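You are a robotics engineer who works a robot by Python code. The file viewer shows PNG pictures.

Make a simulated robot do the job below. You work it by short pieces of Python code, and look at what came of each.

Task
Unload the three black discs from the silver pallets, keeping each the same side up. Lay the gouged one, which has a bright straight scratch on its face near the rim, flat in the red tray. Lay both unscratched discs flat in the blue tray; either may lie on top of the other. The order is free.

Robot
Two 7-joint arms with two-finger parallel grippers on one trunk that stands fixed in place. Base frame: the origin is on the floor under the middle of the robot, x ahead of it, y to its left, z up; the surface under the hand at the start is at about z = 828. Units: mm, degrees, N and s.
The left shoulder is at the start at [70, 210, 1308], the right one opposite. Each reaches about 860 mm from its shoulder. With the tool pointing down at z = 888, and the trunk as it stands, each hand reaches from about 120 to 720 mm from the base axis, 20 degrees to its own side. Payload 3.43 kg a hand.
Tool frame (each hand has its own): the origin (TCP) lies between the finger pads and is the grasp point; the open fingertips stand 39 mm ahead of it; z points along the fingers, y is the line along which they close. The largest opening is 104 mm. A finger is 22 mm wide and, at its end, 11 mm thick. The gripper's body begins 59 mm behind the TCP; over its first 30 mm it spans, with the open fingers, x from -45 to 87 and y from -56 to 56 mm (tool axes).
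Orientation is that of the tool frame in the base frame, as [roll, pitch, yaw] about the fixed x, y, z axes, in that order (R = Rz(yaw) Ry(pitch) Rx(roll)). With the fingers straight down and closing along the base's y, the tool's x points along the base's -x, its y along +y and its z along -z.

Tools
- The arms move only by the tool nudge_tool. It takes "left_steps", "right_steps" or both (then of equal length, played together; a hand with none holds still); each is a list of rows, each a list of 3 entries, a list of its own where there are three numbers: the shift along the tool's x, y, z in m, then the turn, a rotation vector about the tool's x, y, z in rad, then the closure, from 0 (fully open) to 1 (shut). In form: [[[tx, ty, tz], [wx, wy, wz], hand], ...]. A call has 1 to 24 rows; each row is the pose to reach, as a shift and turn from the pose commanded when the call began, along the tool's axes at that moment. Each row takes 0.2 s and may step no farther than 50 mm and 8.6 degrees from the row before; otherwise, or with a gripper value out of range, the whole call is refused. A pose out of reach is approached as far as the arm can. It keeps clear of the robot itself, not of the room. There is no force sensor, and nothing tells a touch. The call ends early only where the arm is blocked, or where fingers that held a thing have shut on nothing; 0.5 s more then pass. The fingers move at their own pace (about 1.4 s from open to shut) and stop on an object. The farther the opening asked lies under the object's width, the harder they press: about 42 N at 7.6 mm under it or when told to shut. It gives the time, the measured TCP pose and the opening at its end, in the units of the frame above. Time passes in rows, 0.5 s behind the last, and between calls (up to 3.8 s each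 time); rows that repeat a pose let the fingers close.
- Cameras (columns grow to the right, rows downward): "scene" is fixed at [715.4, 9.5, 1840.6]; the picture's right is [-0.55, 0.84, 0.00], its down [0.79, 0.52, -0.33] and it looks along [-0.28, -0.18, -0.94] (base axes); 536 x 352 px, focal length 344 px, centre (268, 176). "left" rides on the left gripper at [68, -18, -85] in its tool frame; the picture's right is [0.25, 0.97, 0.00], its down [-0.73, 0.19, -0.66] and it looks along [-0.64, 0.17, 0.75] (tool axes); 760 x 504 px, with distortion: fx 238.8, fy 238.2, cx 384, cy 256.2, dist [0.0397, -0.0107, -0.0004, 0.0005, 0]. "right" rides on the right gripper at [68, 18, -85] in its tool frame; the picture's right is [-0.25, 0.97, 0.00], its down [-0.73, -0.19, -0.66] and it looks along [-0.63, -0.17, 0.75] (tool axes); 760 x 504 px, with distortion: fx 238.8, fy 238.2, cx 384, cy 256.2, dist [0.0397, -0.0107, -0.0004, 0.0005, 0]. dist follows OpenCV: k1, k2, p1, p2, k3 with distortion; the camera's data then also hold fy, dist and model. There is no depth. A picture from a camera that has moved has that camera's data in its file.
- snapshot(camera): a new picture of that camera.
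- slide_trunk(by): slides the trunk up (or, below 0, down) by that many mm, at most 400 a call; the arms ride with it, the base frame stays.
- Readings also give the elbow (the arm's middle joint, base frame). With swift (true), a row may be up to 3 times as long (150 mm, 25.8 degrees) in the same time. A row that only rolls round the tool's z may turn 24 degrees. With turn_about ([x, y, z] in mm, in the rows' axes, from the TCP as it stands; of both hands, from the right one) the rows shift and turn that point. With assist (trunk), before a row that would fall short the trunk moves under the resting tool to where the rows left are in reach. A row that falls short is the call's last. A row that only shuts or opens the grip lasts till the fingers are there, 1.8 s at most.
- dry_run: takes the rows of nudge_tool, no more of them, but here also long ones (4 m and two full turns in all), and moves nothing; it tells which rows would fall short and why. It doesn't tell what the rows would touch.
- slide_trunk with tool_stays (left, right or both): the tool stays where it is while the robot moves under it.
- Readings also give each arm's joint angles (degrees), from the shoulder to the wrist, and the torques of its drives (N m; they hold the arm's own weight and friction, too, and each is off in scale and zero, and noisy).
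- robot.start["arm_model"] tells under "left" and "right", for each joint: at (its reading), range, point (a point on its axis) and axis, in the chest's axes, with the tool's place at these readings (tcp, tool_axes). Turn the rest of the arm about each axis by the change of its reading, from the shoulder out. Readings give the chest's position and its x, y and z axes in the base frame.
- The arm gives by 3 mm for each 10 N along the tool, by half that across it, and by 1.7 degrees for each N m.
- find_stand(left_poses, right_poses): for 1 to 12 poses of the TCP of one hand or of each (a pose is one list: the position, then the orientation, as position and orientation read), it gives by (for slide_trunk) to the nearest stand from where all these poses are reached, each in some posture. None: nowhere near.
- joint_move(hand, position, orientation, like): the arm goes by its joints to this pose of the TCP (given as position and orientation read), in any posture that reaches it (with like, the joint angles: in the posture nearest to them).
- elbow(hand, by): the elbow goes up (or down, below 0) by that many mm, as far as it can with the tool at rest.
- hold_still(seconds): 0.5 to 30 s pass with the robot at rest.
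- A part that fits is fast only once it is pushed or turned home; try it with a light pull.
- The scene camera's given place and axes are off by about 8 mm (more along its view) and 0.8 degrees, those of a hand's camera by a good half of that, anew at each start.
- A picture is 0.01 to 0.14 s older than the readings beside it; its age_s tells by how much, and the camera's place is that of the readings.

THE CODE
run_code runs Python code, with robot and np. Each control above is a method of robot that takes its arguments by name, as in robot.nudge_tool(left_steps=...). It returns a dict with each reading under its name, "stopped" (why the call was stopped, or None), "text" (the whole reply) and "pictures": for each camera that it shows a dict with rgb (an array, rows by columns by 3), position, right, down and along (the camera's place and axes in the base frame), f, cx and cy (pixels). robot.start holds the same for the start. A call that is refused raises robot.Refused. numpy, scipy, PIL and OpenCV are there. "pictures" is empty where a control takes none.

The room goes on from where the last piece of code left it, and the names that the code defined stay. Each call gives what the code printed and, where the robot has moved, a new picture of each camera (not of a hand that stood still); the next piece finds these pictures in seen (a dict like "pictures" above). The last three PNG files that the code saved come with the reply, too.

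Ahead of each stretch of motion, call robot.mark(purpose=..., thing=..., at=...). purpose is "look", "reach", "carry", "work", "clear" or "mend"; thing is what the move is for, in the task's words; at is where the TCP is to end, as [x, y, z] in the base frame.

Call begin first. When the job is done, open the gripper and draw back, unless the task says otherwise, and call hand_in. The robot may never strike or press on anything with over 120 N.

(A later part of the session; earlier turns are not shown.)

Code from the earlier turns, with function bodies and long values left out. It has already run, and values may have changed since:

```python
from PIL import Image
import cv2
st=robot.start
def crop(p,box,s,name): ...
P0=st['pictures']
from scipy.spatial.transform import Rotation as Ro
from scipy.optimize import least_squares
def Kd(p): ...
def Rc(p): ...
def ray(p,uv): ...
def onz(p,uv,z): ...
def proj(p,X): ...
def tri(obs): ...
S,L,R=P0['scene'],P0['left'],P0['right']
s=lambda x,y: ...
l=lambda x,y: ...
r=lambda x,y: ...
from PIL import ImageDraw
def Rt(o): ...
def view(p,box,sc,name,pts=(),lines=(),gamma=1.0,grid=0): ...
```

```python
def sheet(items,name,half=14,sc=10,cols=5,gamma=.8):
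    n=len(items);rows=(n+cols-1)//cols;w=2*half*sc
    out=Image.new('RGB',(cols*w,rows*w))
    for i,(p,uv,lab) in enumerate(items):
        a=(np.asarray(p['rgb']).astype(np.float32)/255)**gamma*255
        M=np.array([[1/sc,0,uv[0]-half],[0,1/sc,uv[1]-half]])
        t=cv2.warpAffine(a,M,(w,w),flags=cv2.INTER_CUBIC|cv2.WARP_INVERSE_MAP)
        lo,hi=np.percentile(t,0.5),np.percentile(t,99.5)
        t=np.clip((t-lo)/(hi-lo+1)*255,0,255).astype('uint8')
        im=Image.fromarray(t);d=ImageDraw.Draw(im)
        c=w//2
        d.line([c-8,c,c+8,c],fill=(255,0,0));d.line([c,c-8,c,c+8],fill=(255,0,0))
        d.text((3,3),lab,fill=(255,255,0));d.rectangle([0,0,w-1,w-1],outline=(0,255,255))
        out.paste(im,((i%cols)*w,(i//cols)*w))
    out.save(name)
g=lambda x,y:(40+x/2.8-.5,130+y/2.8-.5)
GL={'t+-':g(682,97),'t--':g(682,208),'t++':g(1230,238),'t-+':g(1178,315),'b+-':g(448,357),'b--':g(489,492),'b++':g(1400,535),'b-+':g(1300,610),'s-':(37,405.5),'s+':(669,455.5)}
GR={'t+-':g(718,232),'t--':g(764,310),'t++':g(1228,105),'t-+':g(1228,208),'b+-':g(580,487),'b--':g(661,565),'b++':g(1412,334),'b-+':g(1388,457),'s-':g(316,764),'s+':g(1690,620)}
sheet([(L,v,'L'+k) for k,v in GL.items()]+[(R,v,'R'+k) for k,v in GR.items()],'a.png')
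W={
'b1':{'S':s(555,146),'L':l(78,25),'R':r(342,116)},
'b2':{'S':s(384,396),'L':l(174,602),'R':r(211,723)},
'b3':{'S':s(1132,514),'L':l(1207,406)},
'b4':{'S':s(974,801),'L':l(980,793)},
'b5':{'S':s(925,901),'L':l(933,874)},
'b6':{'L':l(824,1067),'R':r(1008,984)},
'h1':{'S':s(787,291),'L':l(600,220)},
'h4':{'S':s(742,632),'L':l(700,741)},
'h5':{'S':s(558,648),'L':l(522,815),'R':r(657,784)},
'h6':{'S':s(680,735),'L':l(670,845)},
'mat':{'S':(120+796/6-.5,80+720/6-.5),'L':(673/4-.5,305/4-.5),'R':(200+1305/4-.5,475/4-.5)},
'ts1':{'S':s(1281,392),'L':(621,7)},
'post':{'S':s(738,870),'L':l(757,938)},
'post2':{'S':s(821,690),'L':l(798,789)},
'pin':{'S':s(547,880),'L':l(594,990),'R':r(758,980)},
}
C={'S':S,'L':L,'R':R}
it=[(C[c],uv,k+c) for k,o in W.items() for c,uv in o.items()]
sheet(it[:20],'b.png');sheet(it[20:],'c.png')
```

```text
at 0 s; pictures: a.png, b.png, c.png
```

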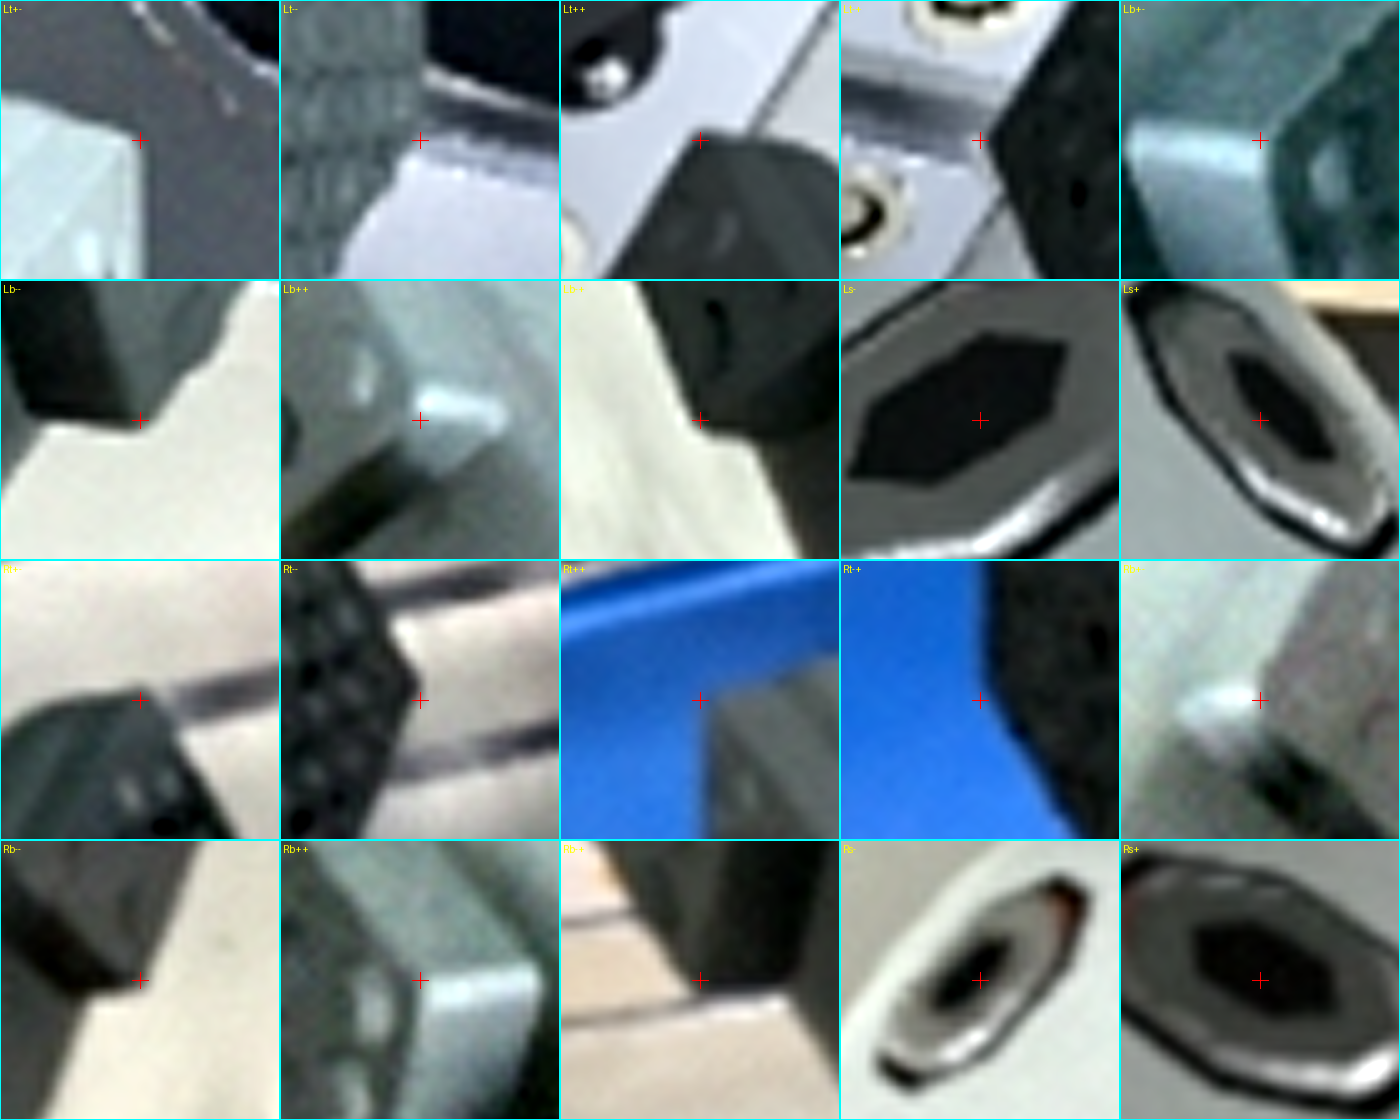

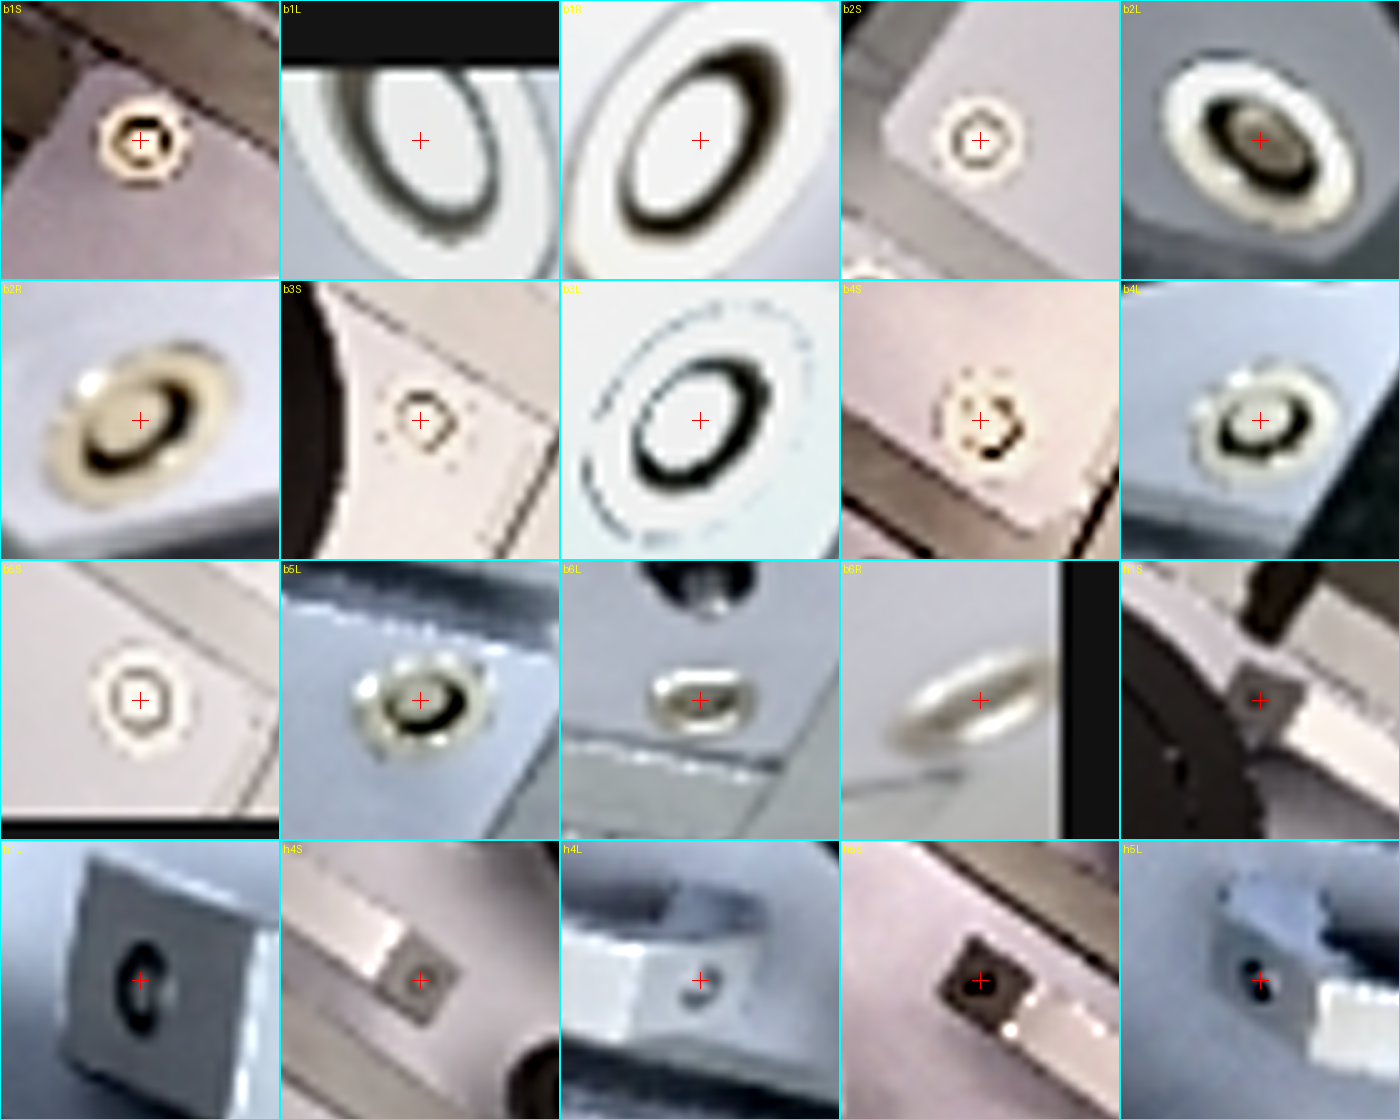

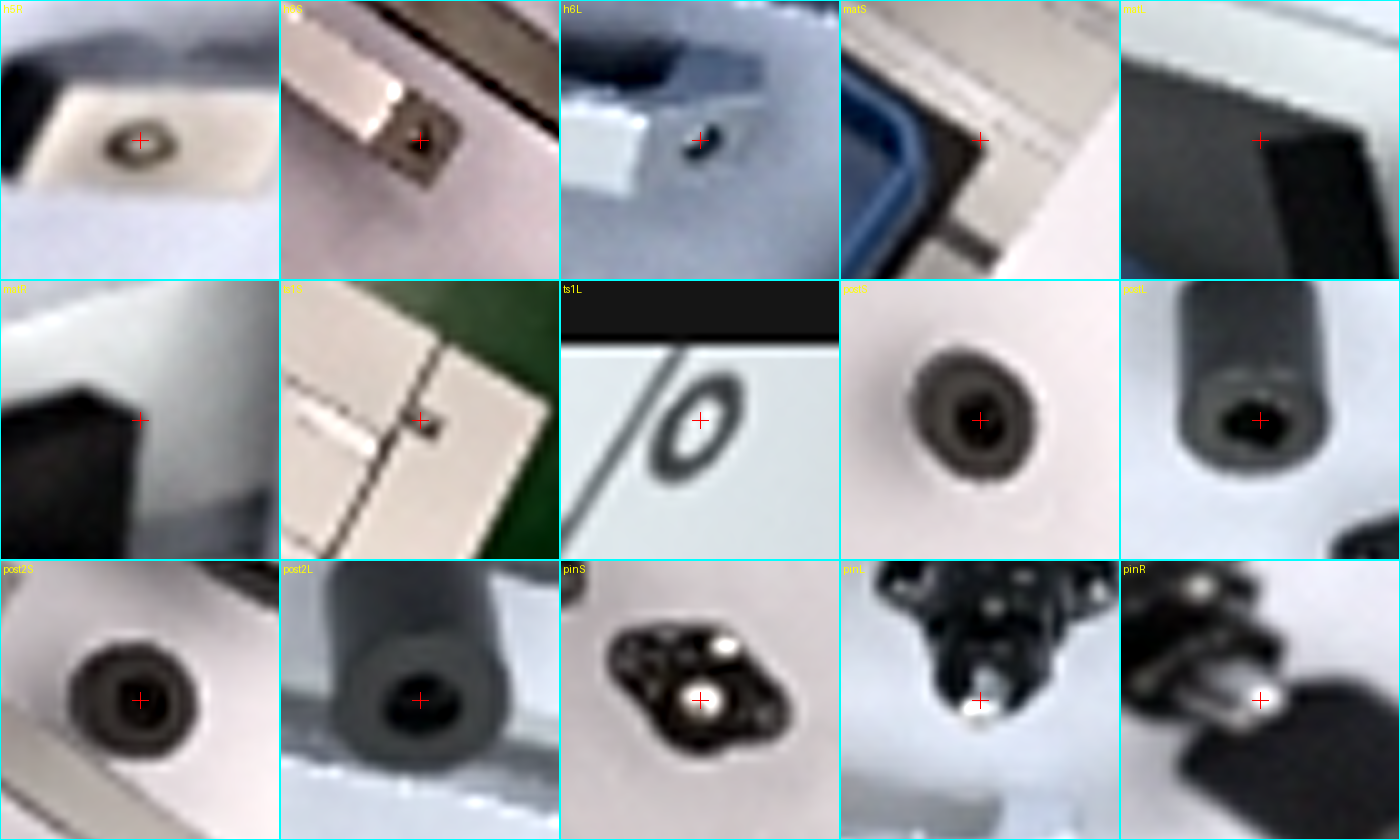

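```python
def adj(d,k,dx,dy): d[k]=(d[k][0]+dx,d[k][1]+dy)
adj(GL,'t-+',.8,0);adj(GL,'b+-',.6,.3);adj(GL,'s-',-2.1,-.9);adj(GL,'s+',2.3,-1.2);adj(GL,'t++',0,-.6);adj(GL,'b++',-.7,0);adj(GL,'b--',0,.6);adj(GL,'b-+',0,.6)
adj(GR,'t+-',.6,-.8);adj(GR,'t--',0,-1.5);adj(GR,'t++',.5,0);adj(GR,'t-+',.5,-.5);adj(GR,'b--',0,.5);adj(GR,'b-+',0,1.2);adj(GR,'s-',-1,-.7);adj(GR,'s+',.5,-.7)
adj(W['b1'],'L',.4,-.3);adj(W['b3'],'S',.4,.2);adj(W['b3'],'L',0,.4);adj(W['b4'],'S',.7,.7);adj(W['b4'],'L',.4,.3);adj(W['b2'],'L',0,.4);adj(W['b2'],'R',-.1,.5);adj(W['b5'],'L',.3,.5);adj(W['h1'],'L',.3,.8);adj(W['h4'],'L',0,.6);adj(W['h5'],'R',0,.4);adj(W['mat'],'S',.4,.7);adj(W['mat'],'L',0,.4);adj(W['mat'],'R',.2,-.5);adj(W['ts1'],'L',-.4,.7);adj(W['post'],'L',-.5,.2)
# frames: name -> (cam, picture, TCP pos, TCP rot)
FR={'S':('scene',S),'L':('left',L),'R':('right',R)}
NOM={'left':(np.array([68,-18,-85.]),None),'right':(np.array([68,18,-85.]),None)}
for h,p in(('left',L),('right',R)):
    sg=1 if h=='left' else -1
    M=np.array([[.254*sg,.9672,0],[-.7294,.1925*sg,-.6564],[-.6352,.1657*sg,.7544]]).T
    u,_,vt=np.linalg.svd(M);NOM[h]=(np.array([68.3,-17.8*sg,-84.7]),u@vt)
def corr(p,c):
    q=dict(p);M=Rc(p)
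    q['position']=np.array(p['position'])+M@c[:3]
    M2=M@Ro.from_rotvec(np.radians(c[3:6])).as_matrix()
    q['right'],q['down'],q['along']=M2.T
    return q
def toolcam(h):
    q=dict(P0[h]);q['position']=NOM[h][0];q['right'],q['down'],q['along']=NOM[h][1].T;return q
def bundle(verbose=True):
    keys=list(W)
    X0=np.array([tri([(FR[c][1],uv) for c,uv in W[k].items()])[0] for k in keys])
    hf=[f for f in FR if FR[f][0]!='scene']
    x0=np.r_[np.zeros(18),[10.5,10.5,-35,45,45,-70],np.zeros(6*len(hf)),X0.ravel()]
    n0=24+6*len(hf)
    def un(x):
        cc={'scene':x[:6],'left':x[6:12],'right':x[12:18]}
        cams={}
        for f,(c,p) in FR.items():
            q=corr(p,cc[c])
            if f in hf:
                i=24+6*hf.index(f);q=corr(q,x[i:i+6])
            cams[f]=q
        return cc,cams,dict(zip(keys,x[n0:].reshape(-1,3)))
    def res(x,pr=False):
        cc,cams,X=un(x);o=[]
        o+=list(cc['scene']/[5,5,8,.5,.5,.5])
        for h in('left','right'):o+=list(cc[h]/[3,3,4,.35,.35,.35])
        o+=list((x[24:n0].reshape(-1,6)/[.6,.6,.6,.1,.1,.1]).ravel())
        a,b,zb,sx,sy,sz=x[18:24]
        o+=[(a-10.5)/1,(b-10.5)/1]
        for h,G in(('left',GL),('right',GR)):
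            q=corr(toolcam(h),cc[h])
            for k,uv in G.items():
                sg=[1 if ch=='+' else -1 for ch in k[1:]]
                if k[0]=='t':Y=[a*sg[0],52*sg[1],39]
                elif k[0]=='b':Y=[b*sg[0],52*sg[1],zb]
                else:Y=[sx,sy*sg[0],sz]
                e=proj(q,Y)-uv;o+=list(e/1.0)
                if pr:print(h,k,e.round(1))
        for k in keys:
            es=[]
            for f,uv in W[k].items():
                e=proj(cams[f],X[k])-uv;o+=list(e/.4);es.append((f,e.round(1)))
            if pr:print(k,X[k].round(1),es)
        zs=np.array([X[k][2] for k in keys if k[0]=='b' and k[1].isdigit()])
        o+=list((zs-zs.mean())/.3)
        return np.array(o)
    sol=least_squares(res,x0,loss='soft_l1',f_scale=2)
    if verbose:
        res(sol.x,True);print(sol.x[:24].round(2))
        cov=np.linalg.inv(sol.jac.T@sol.jac);sd=np.sqrt(np.diag(cov));print('sd',sd[:18].round(2),sd[n0:n0+6].round(2))
    return un(sol.x)
CC,CAM,XW=bundle()
```

```text
left t+- [-0.6  0.5]
left t-- [ 0.2 -0.6]
left t++ [ 0.  -0.4]
left t-+ [-0.   0.8]
left b+- [-0.1  1.4]
left b-- [ 0.7 -0. ]
left b++ [ 0.5 -2.4]
left b-+ [-0.   0.1]
left s- [-0.1 -0.2]
left s+ [-0.3  0.3]
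right t+- [ 0.3 -0.2]
right t-- [0.4 0.3]
right t++ [ 0.4 -0.4]
right t-+ [ 0.3 -0.9]
right b+- [-0.4 -0.4]
right b-- [0.5 0.3]
right b++ [0.5 1.3]
right b-+ [-0.5 -0.5]
right s- [-0.2  0.7]
right s+ [-0.2 -0.4]
b1 [ 455.3 -132.8  842.9] [('S', array([0.2, 0.5])), ('L', array([-0.1, -0.3])), ('R', array([0.1, 0.2]))]
b2 [ 635.3 -133.9  843. ] [('S', array([-0.1,  0.2])), ('L', array([ 0.1, -0.2])), ('R', array([-0.1, -0. ]))]
b3 [456.  254.8 842.9] [('S', array([0.1, 0.2])), ('L', array([-0.1, -0.1]))]
b4 [636.5 253.5 842.9] [('S', array([ 0. , -0.1])), ('L', array([0. , 0.1]))]
b5 [693.3 253.  842.9] [('S', array([-0.1, -0.1])), ('L', array([0.1, 0. ]))]
b6 [872.7 250.8 842.9] [('L', array([-0.1, -0. ])), ('R', array([0.1, 0.1]))]
h1 [458.5  26.3 863.2] [('S', array([-0.2, -0.3])), ('L', array([0.1, 0. ]))]
h4 [632.9 102.1 861.8] [('S', array([-0.1, -0. ])), ('L', array([0., 0.]))]
h5 [696.2  24.8 860.9] [('S', array([-0.1,  0.5])), ('L', array([-0.3, -0.2])), ('R', array([ 0.1, -0.1]))]
h6 [695.8 101.7 861.3] [('S', array([-0.1, -0. ])), ('L', array([0., 0.]))]
mat [ 529.8 -184.8  844. ] [('S', array([-0.1, -0.5])), ('L', array([0.1, 0.1])), ('R', array([-0. , -0.1]))]
ts1 [343.4 296.  832.6] [('S', array([ 0., -0.])), ('L', array([-0.,  0.]))]
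post [734.5 158.7 877.6] [('S', array([-0., -0.])), ('L', array([0., 0.]))]
post2 [636.1 150.4 877.6] [('S', array([0.1, 0. ])), ('L', array([-0., -0.]))]
pin [791.   80.2 884.9] [('S', array([ 0.3, -0.3])), ('L', array([0.1, 0.6])), ('R', array([-0.2, -0.1]))]
[-2.280e+00  2.580e+00  3.420e+00 -3.700e-01 -7.300e-01 -4.200e-01
  7.000e-01 -1.730e+00  9.280e+00  1.200e-01  4.000e-02 -9.000e-02
 -2.900e-01  1.060e+00 -3.400e-01  1.100e-01 -3.600e-01 -2.200e-01
  1.054e+01  1.038e+01 -2.862e+01  2.419e+01  4.593e+01 -6.666e+01]
sd [4.   4.39 3.48 0.26 0.23 0.18 0.32 0.44 0.38 0.17 0.15 0.1  0.29 0.47
 0.39 0.18 0.13 0.11] [1.18 0.85 1.59 1.6  0.93 1.61]
at 0 s; pictures: none, as the robot has not moved
```

```python
Sc,Lc,Rr=CAM['S'],CAM['L'],CAM['R']
print('discA',tri([(Sc,s(645,363)),(Lc,l(422,495)),(Rr,r(840,390))]))
print('discG',tri([(Sc,s(943,501)),(Lc,l(915,553))]))
print('discB',tri([(Sc,s(331,728)),(Lc,l(340,967))]))
def circ(c,rad,z,n=90):
    t=np.linspace(0,2*np.pi,n+1);return np.c_[c[0]+rad*np.cos(t),c[1]+rad*np.sin(t),np.full(n+1,z)]
DA=tri([(Sc,s(645,363)),(Lc,l(422,495)),(Rr,r(840,390))])[0]
DG=tri([(Sc,s(943,501)),(Lc,l(915,553))])[0]
DB=tri([(Sc,s(331,728)),(Lc,l(340,967))])[0]
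def dl(p,Ds,ro=80,ri=17,th=16):
    o=[]
    for D in Ds:
        for rad,z in((ro,D[2]),(ri,D[2]),(ro,D[2]-th),(ri,D[2]-th)):o.append(proj(p,circ(D,rad,z)))
    return o
view(Lc,(210,40,530,320),5,'a.png',lines=dl(Lc,[DA,DG,DB]),gamma=.6)
view(Rr,(570,0,760,290),5,'b.png',lines=dl(Rr,[DA,DB]),gamma=.6)
view(Sc,(190,190,400,352),7,'c.png',lines=dl(Sc,[DA,DG,DB]),gamma=.6)
```

```text
discA (array([544.4, -18.3, 895.3]), [array([-0.1, -0.3]), array([0.5, 0.7]), array([-0.2, -0.2])])
discG (array([518.8, 154.3, 893.4]), [array([0.1, 0. ]), array([-0.3, -0. ])])
discB (array([793. , -52.6, 896.1]), [array([-0.2, -0.2]), array([0.4, 0.1])])
at 0 s; pictures: a.png, b.png, c.png
```

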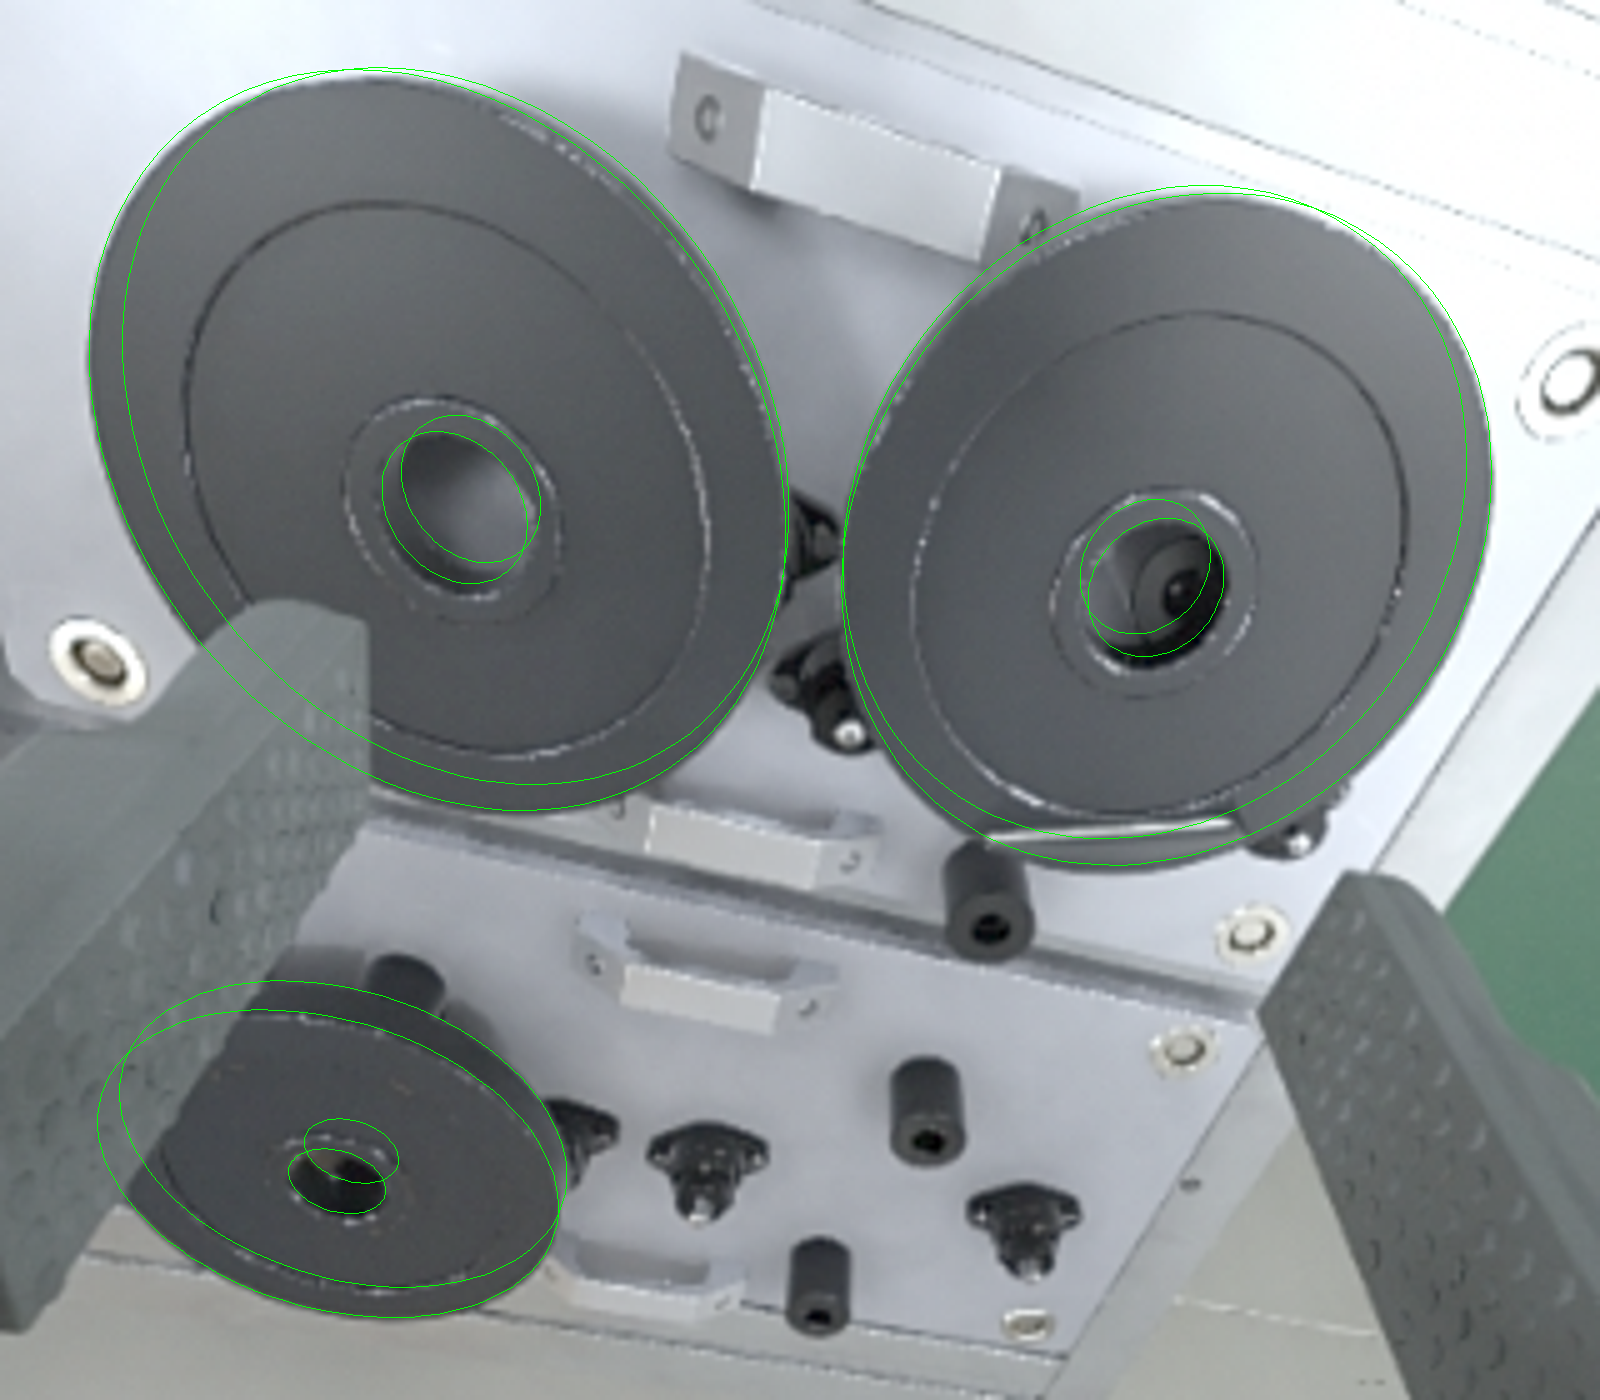

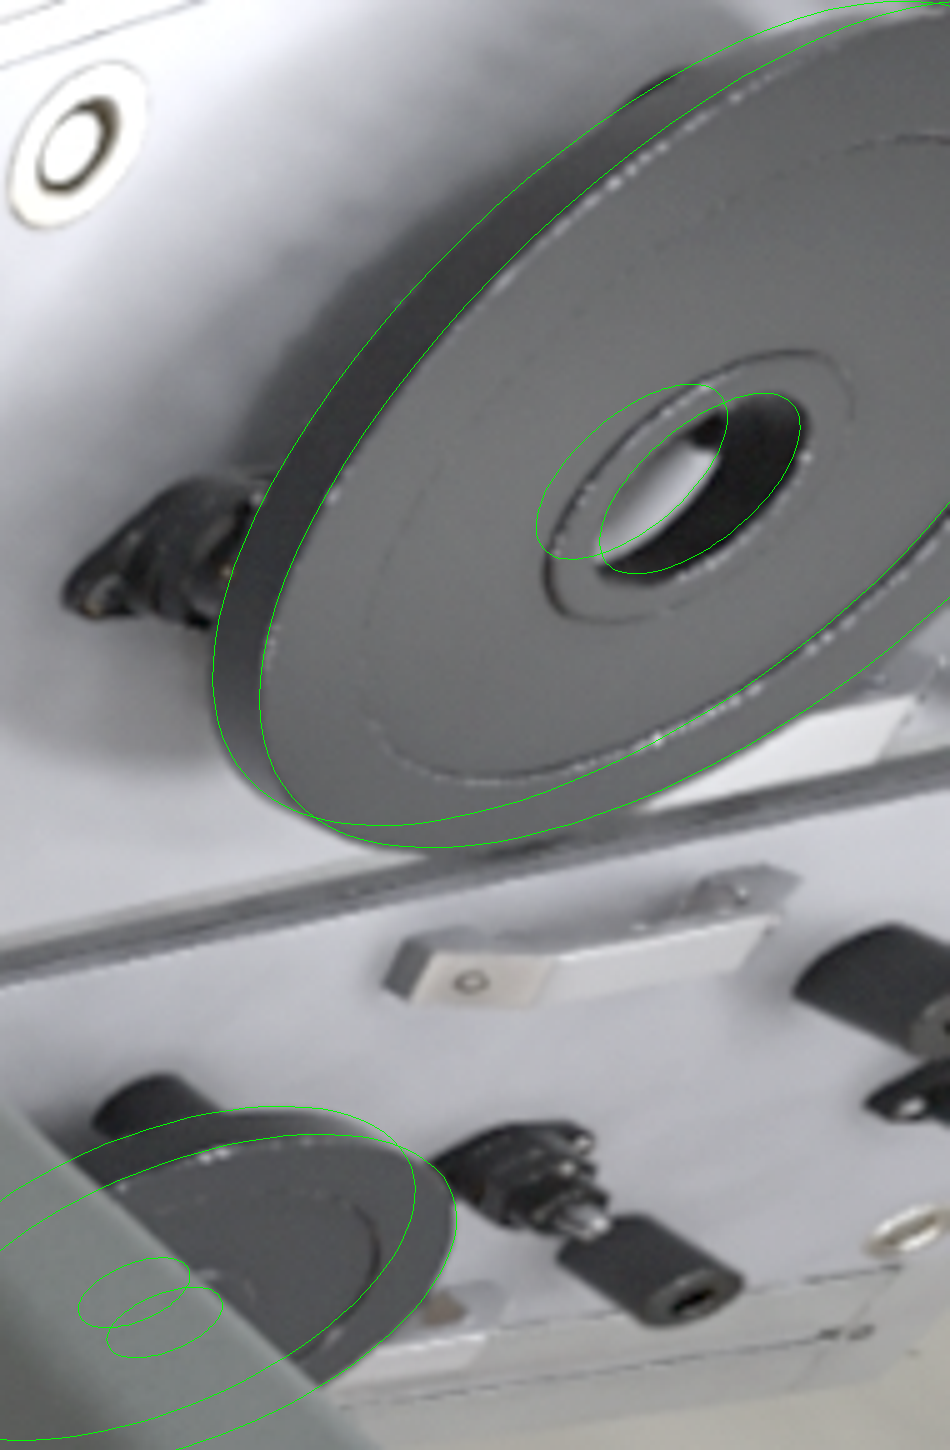

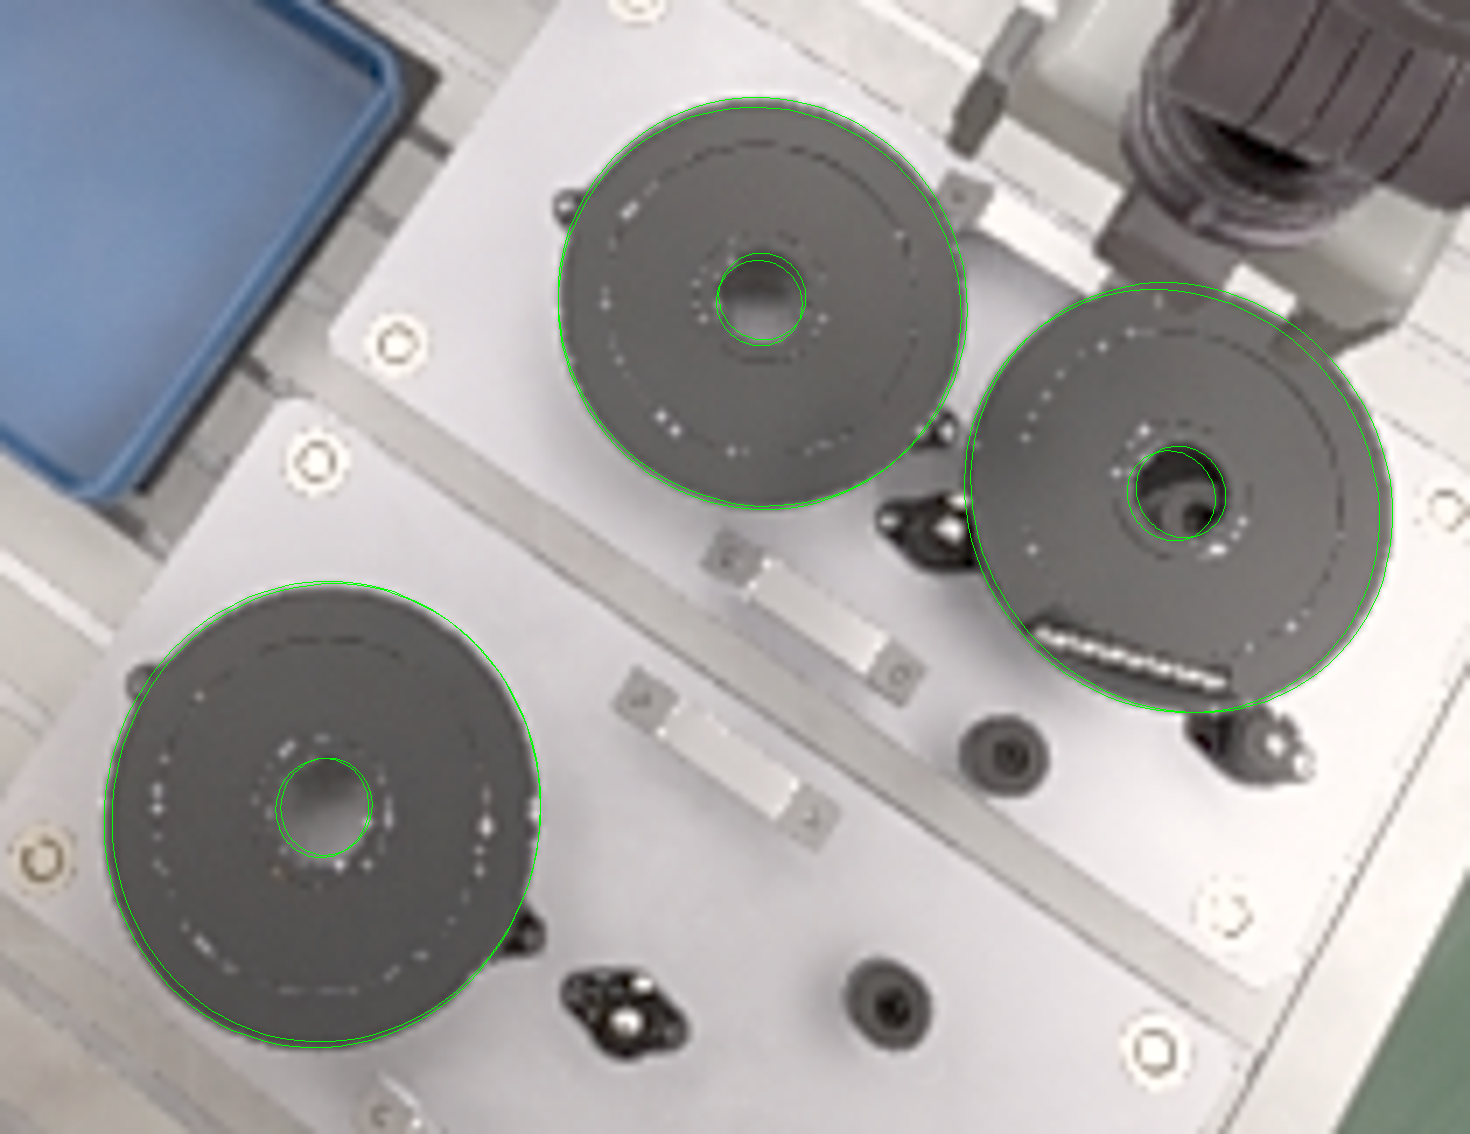

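```python
from scipy.ndimage import map_coordinates, gaussian_filter
def ortho(p,z,xr,yr,sc=3,gamma=.6):
    xs=np.arange(xr[1],xr[0],-1/sc);ys=np.arange(yr[1],yr[0],-1/sc)
    X,Y=np.meshgrid(xs,ys,indexing='ij')
    uv=proj(p,np.c_[X.ravel(),Y.ravel(),np.full(X.size,z)]).astype(np.float32).reshape(*X.shape,2)
    a=((np.asarray(p['rgb'])/255.)**gamma*255).astype('uint8')
    im=Image.fromarray(cv2.remap(a,uv[...,0],uv[...,1],cv2.INTER_CUBIC));d=ImageDraw.Draw(im)
    stp=20 if sc>=4 else 50
    for x in range(int(np.ceil(xr[0]/stp)*stp),xr[1],stp):
        d.text((2,(xr[1]-x)*sc-5),str(x),fill=(255,255,0))
        for y in range(int(np.ceil(yr[0]/stp)*stp),yr[1],stp):
            u,v=(yr[1]-y)*sc,(xr[1]-x)*sc;d.line([u-2,v,u+2,v],fill=(0,255,0));d.line([u,v-2,u,v+2],fill=(0,255,0))
    for y in range(int(np.ceil(yr[0]/stp)*stp),yr[1],stp):d.text(((yr[1]-y)*sc-8,2),str(y),fill=(255,255,0))
    return im
def side(ims,name):
    o=Image.new('RGB',(sum(i.width for i in ims),max(i.height for i in ims)));x=0
    for i in ims:o.paste(i,(x,0));x+=i.width
    o.save(name)
side([ortho(Sc,877.6,(420,660),(40,270),4),ortho(Lc,877.6,(420,660),(40,270),4)],'a.png')
side([ortho(Sc,895,(420,660),(40,270),4),ortho(Lc,895,(420,660),(40,270),4)],'b.png')
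view(L,(410,125,470,185),16,'c.png',gamma=.45)
```

```text
at 0 s; pictures: a.png, b.png, c.png
```

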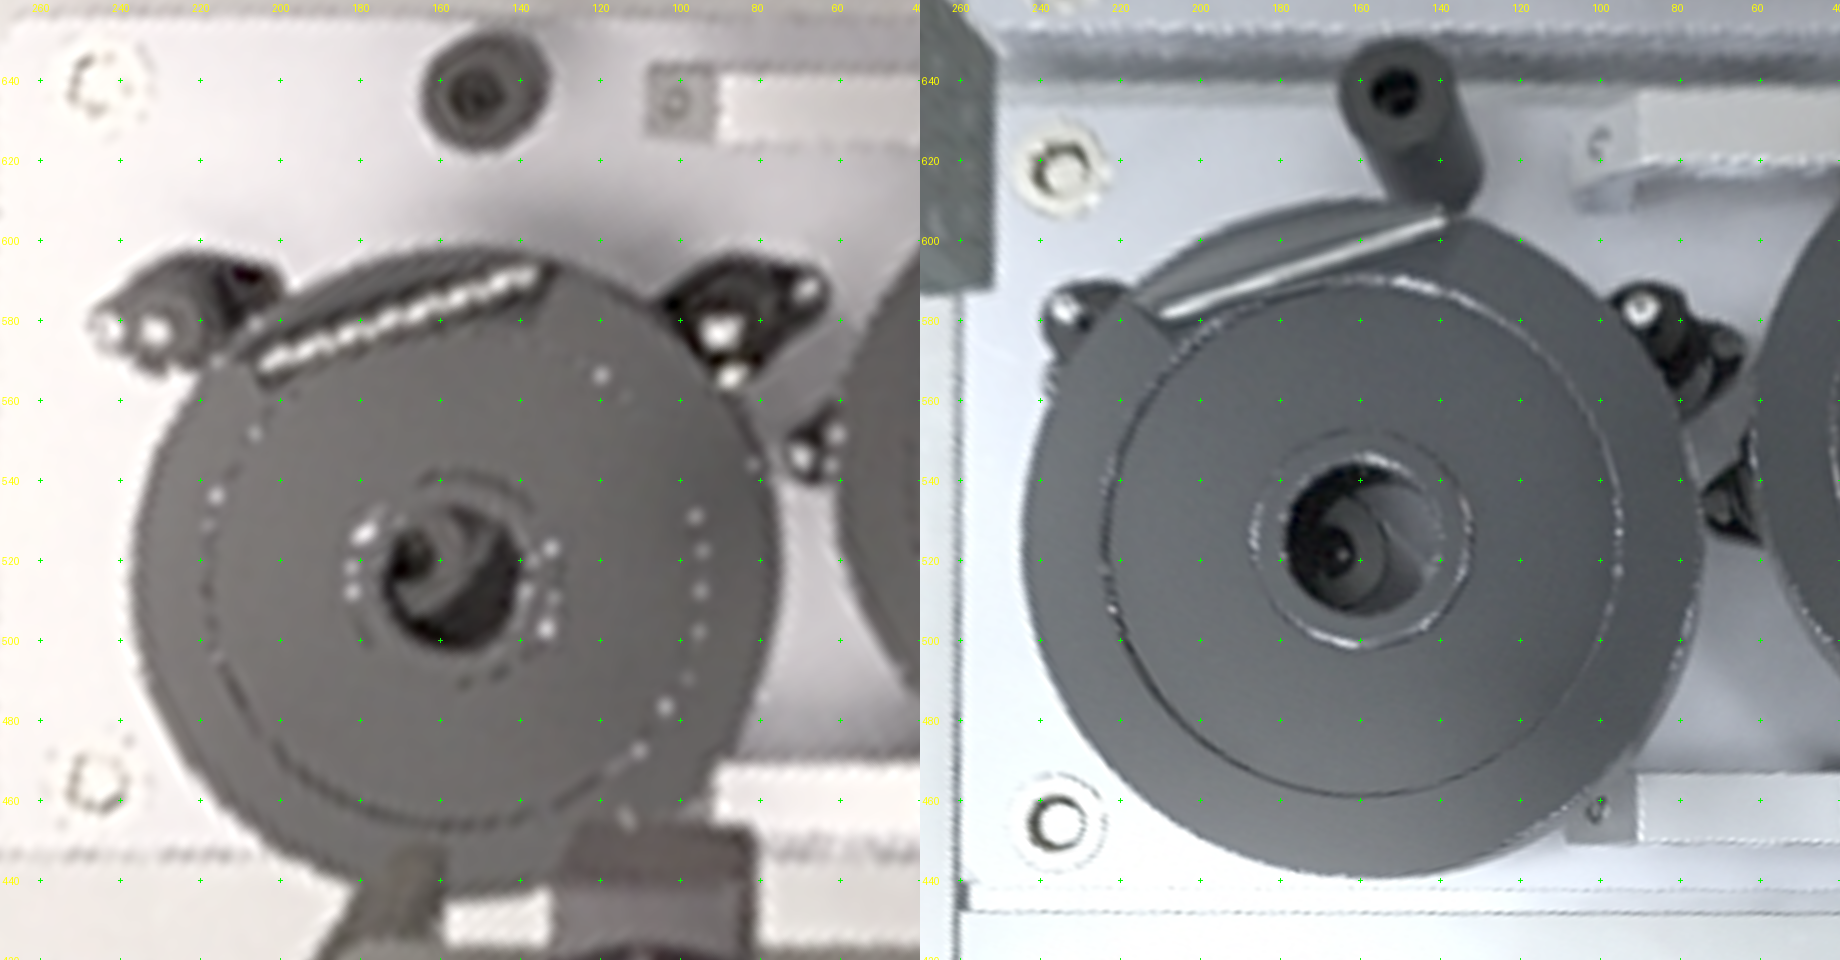

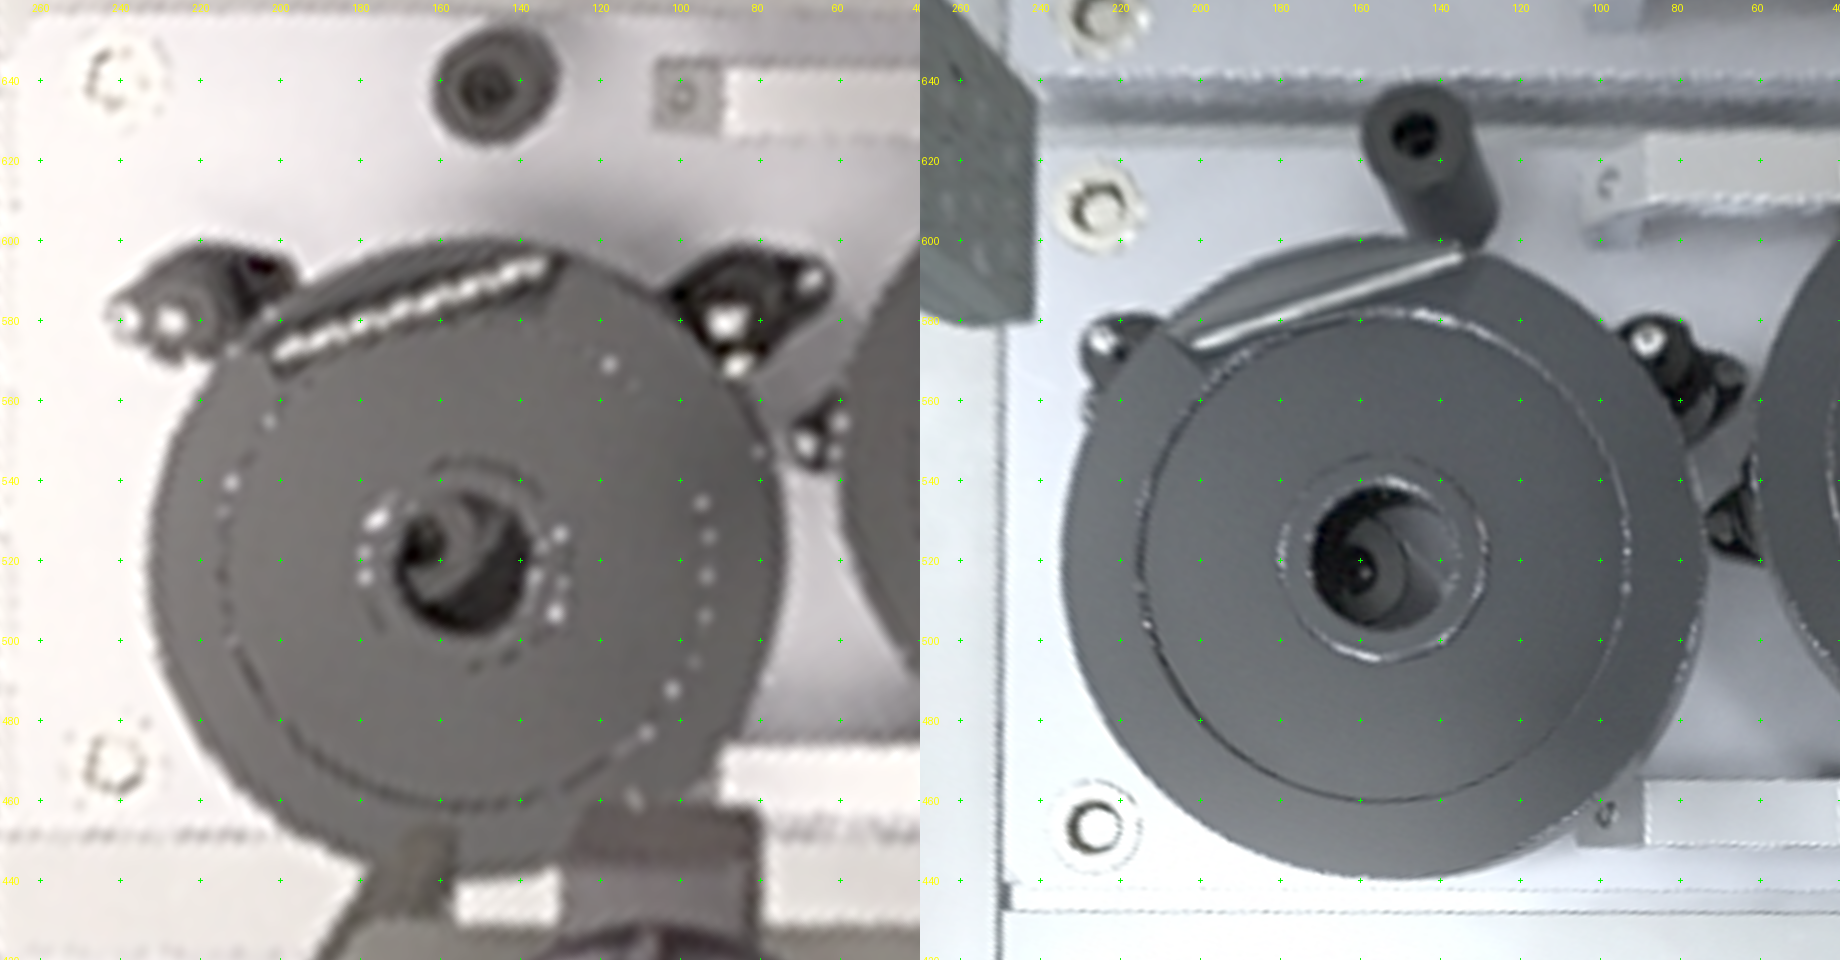

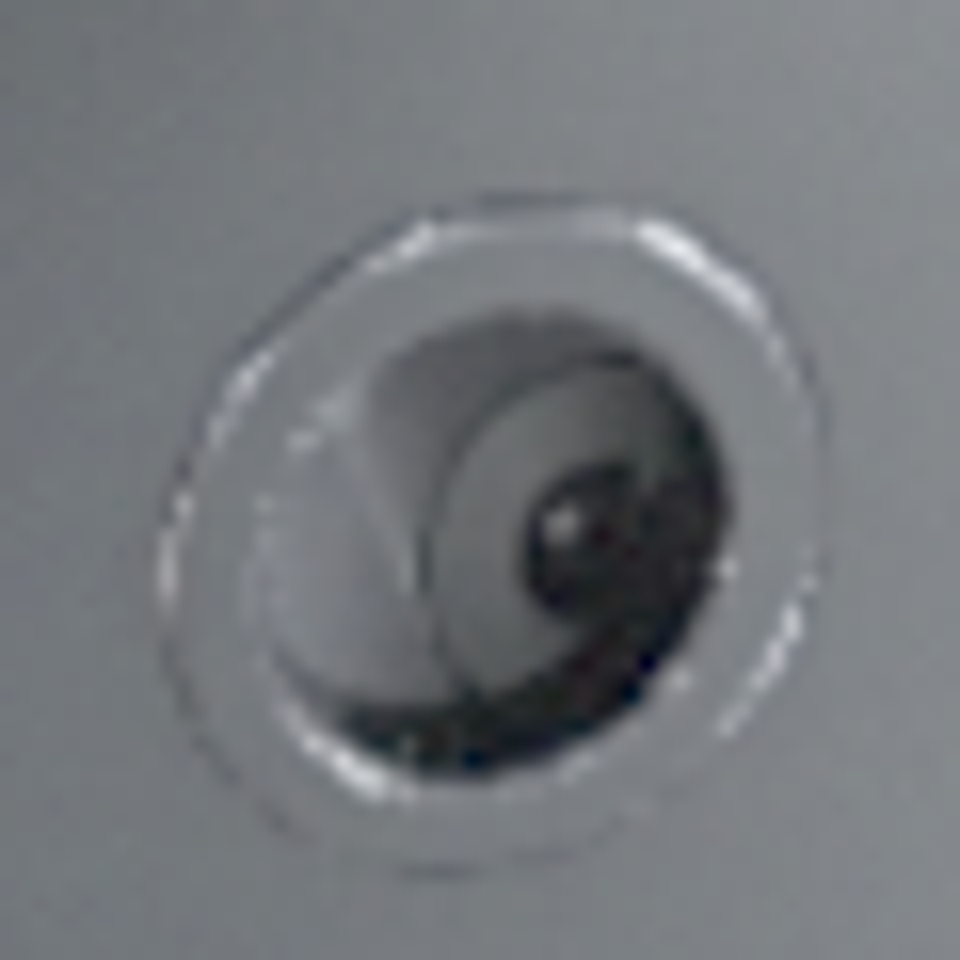

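```python
side([ortho(c,878,(520,800),(-450,-170),2.2) for c in (Sc,Lc,Rr)],'a.png')
side([ortho(c,847,(520,800),(-450,-170),2.2) for c in (Sc,Lc,Rr)],'b.png')
side([ortho(c,868,(270,550),(-470,-190),2.2) for c in (Sc,Lc,Rr)],'c.png')
```

```text
at 0 s; pictures: a.png, b.png, c.png
```

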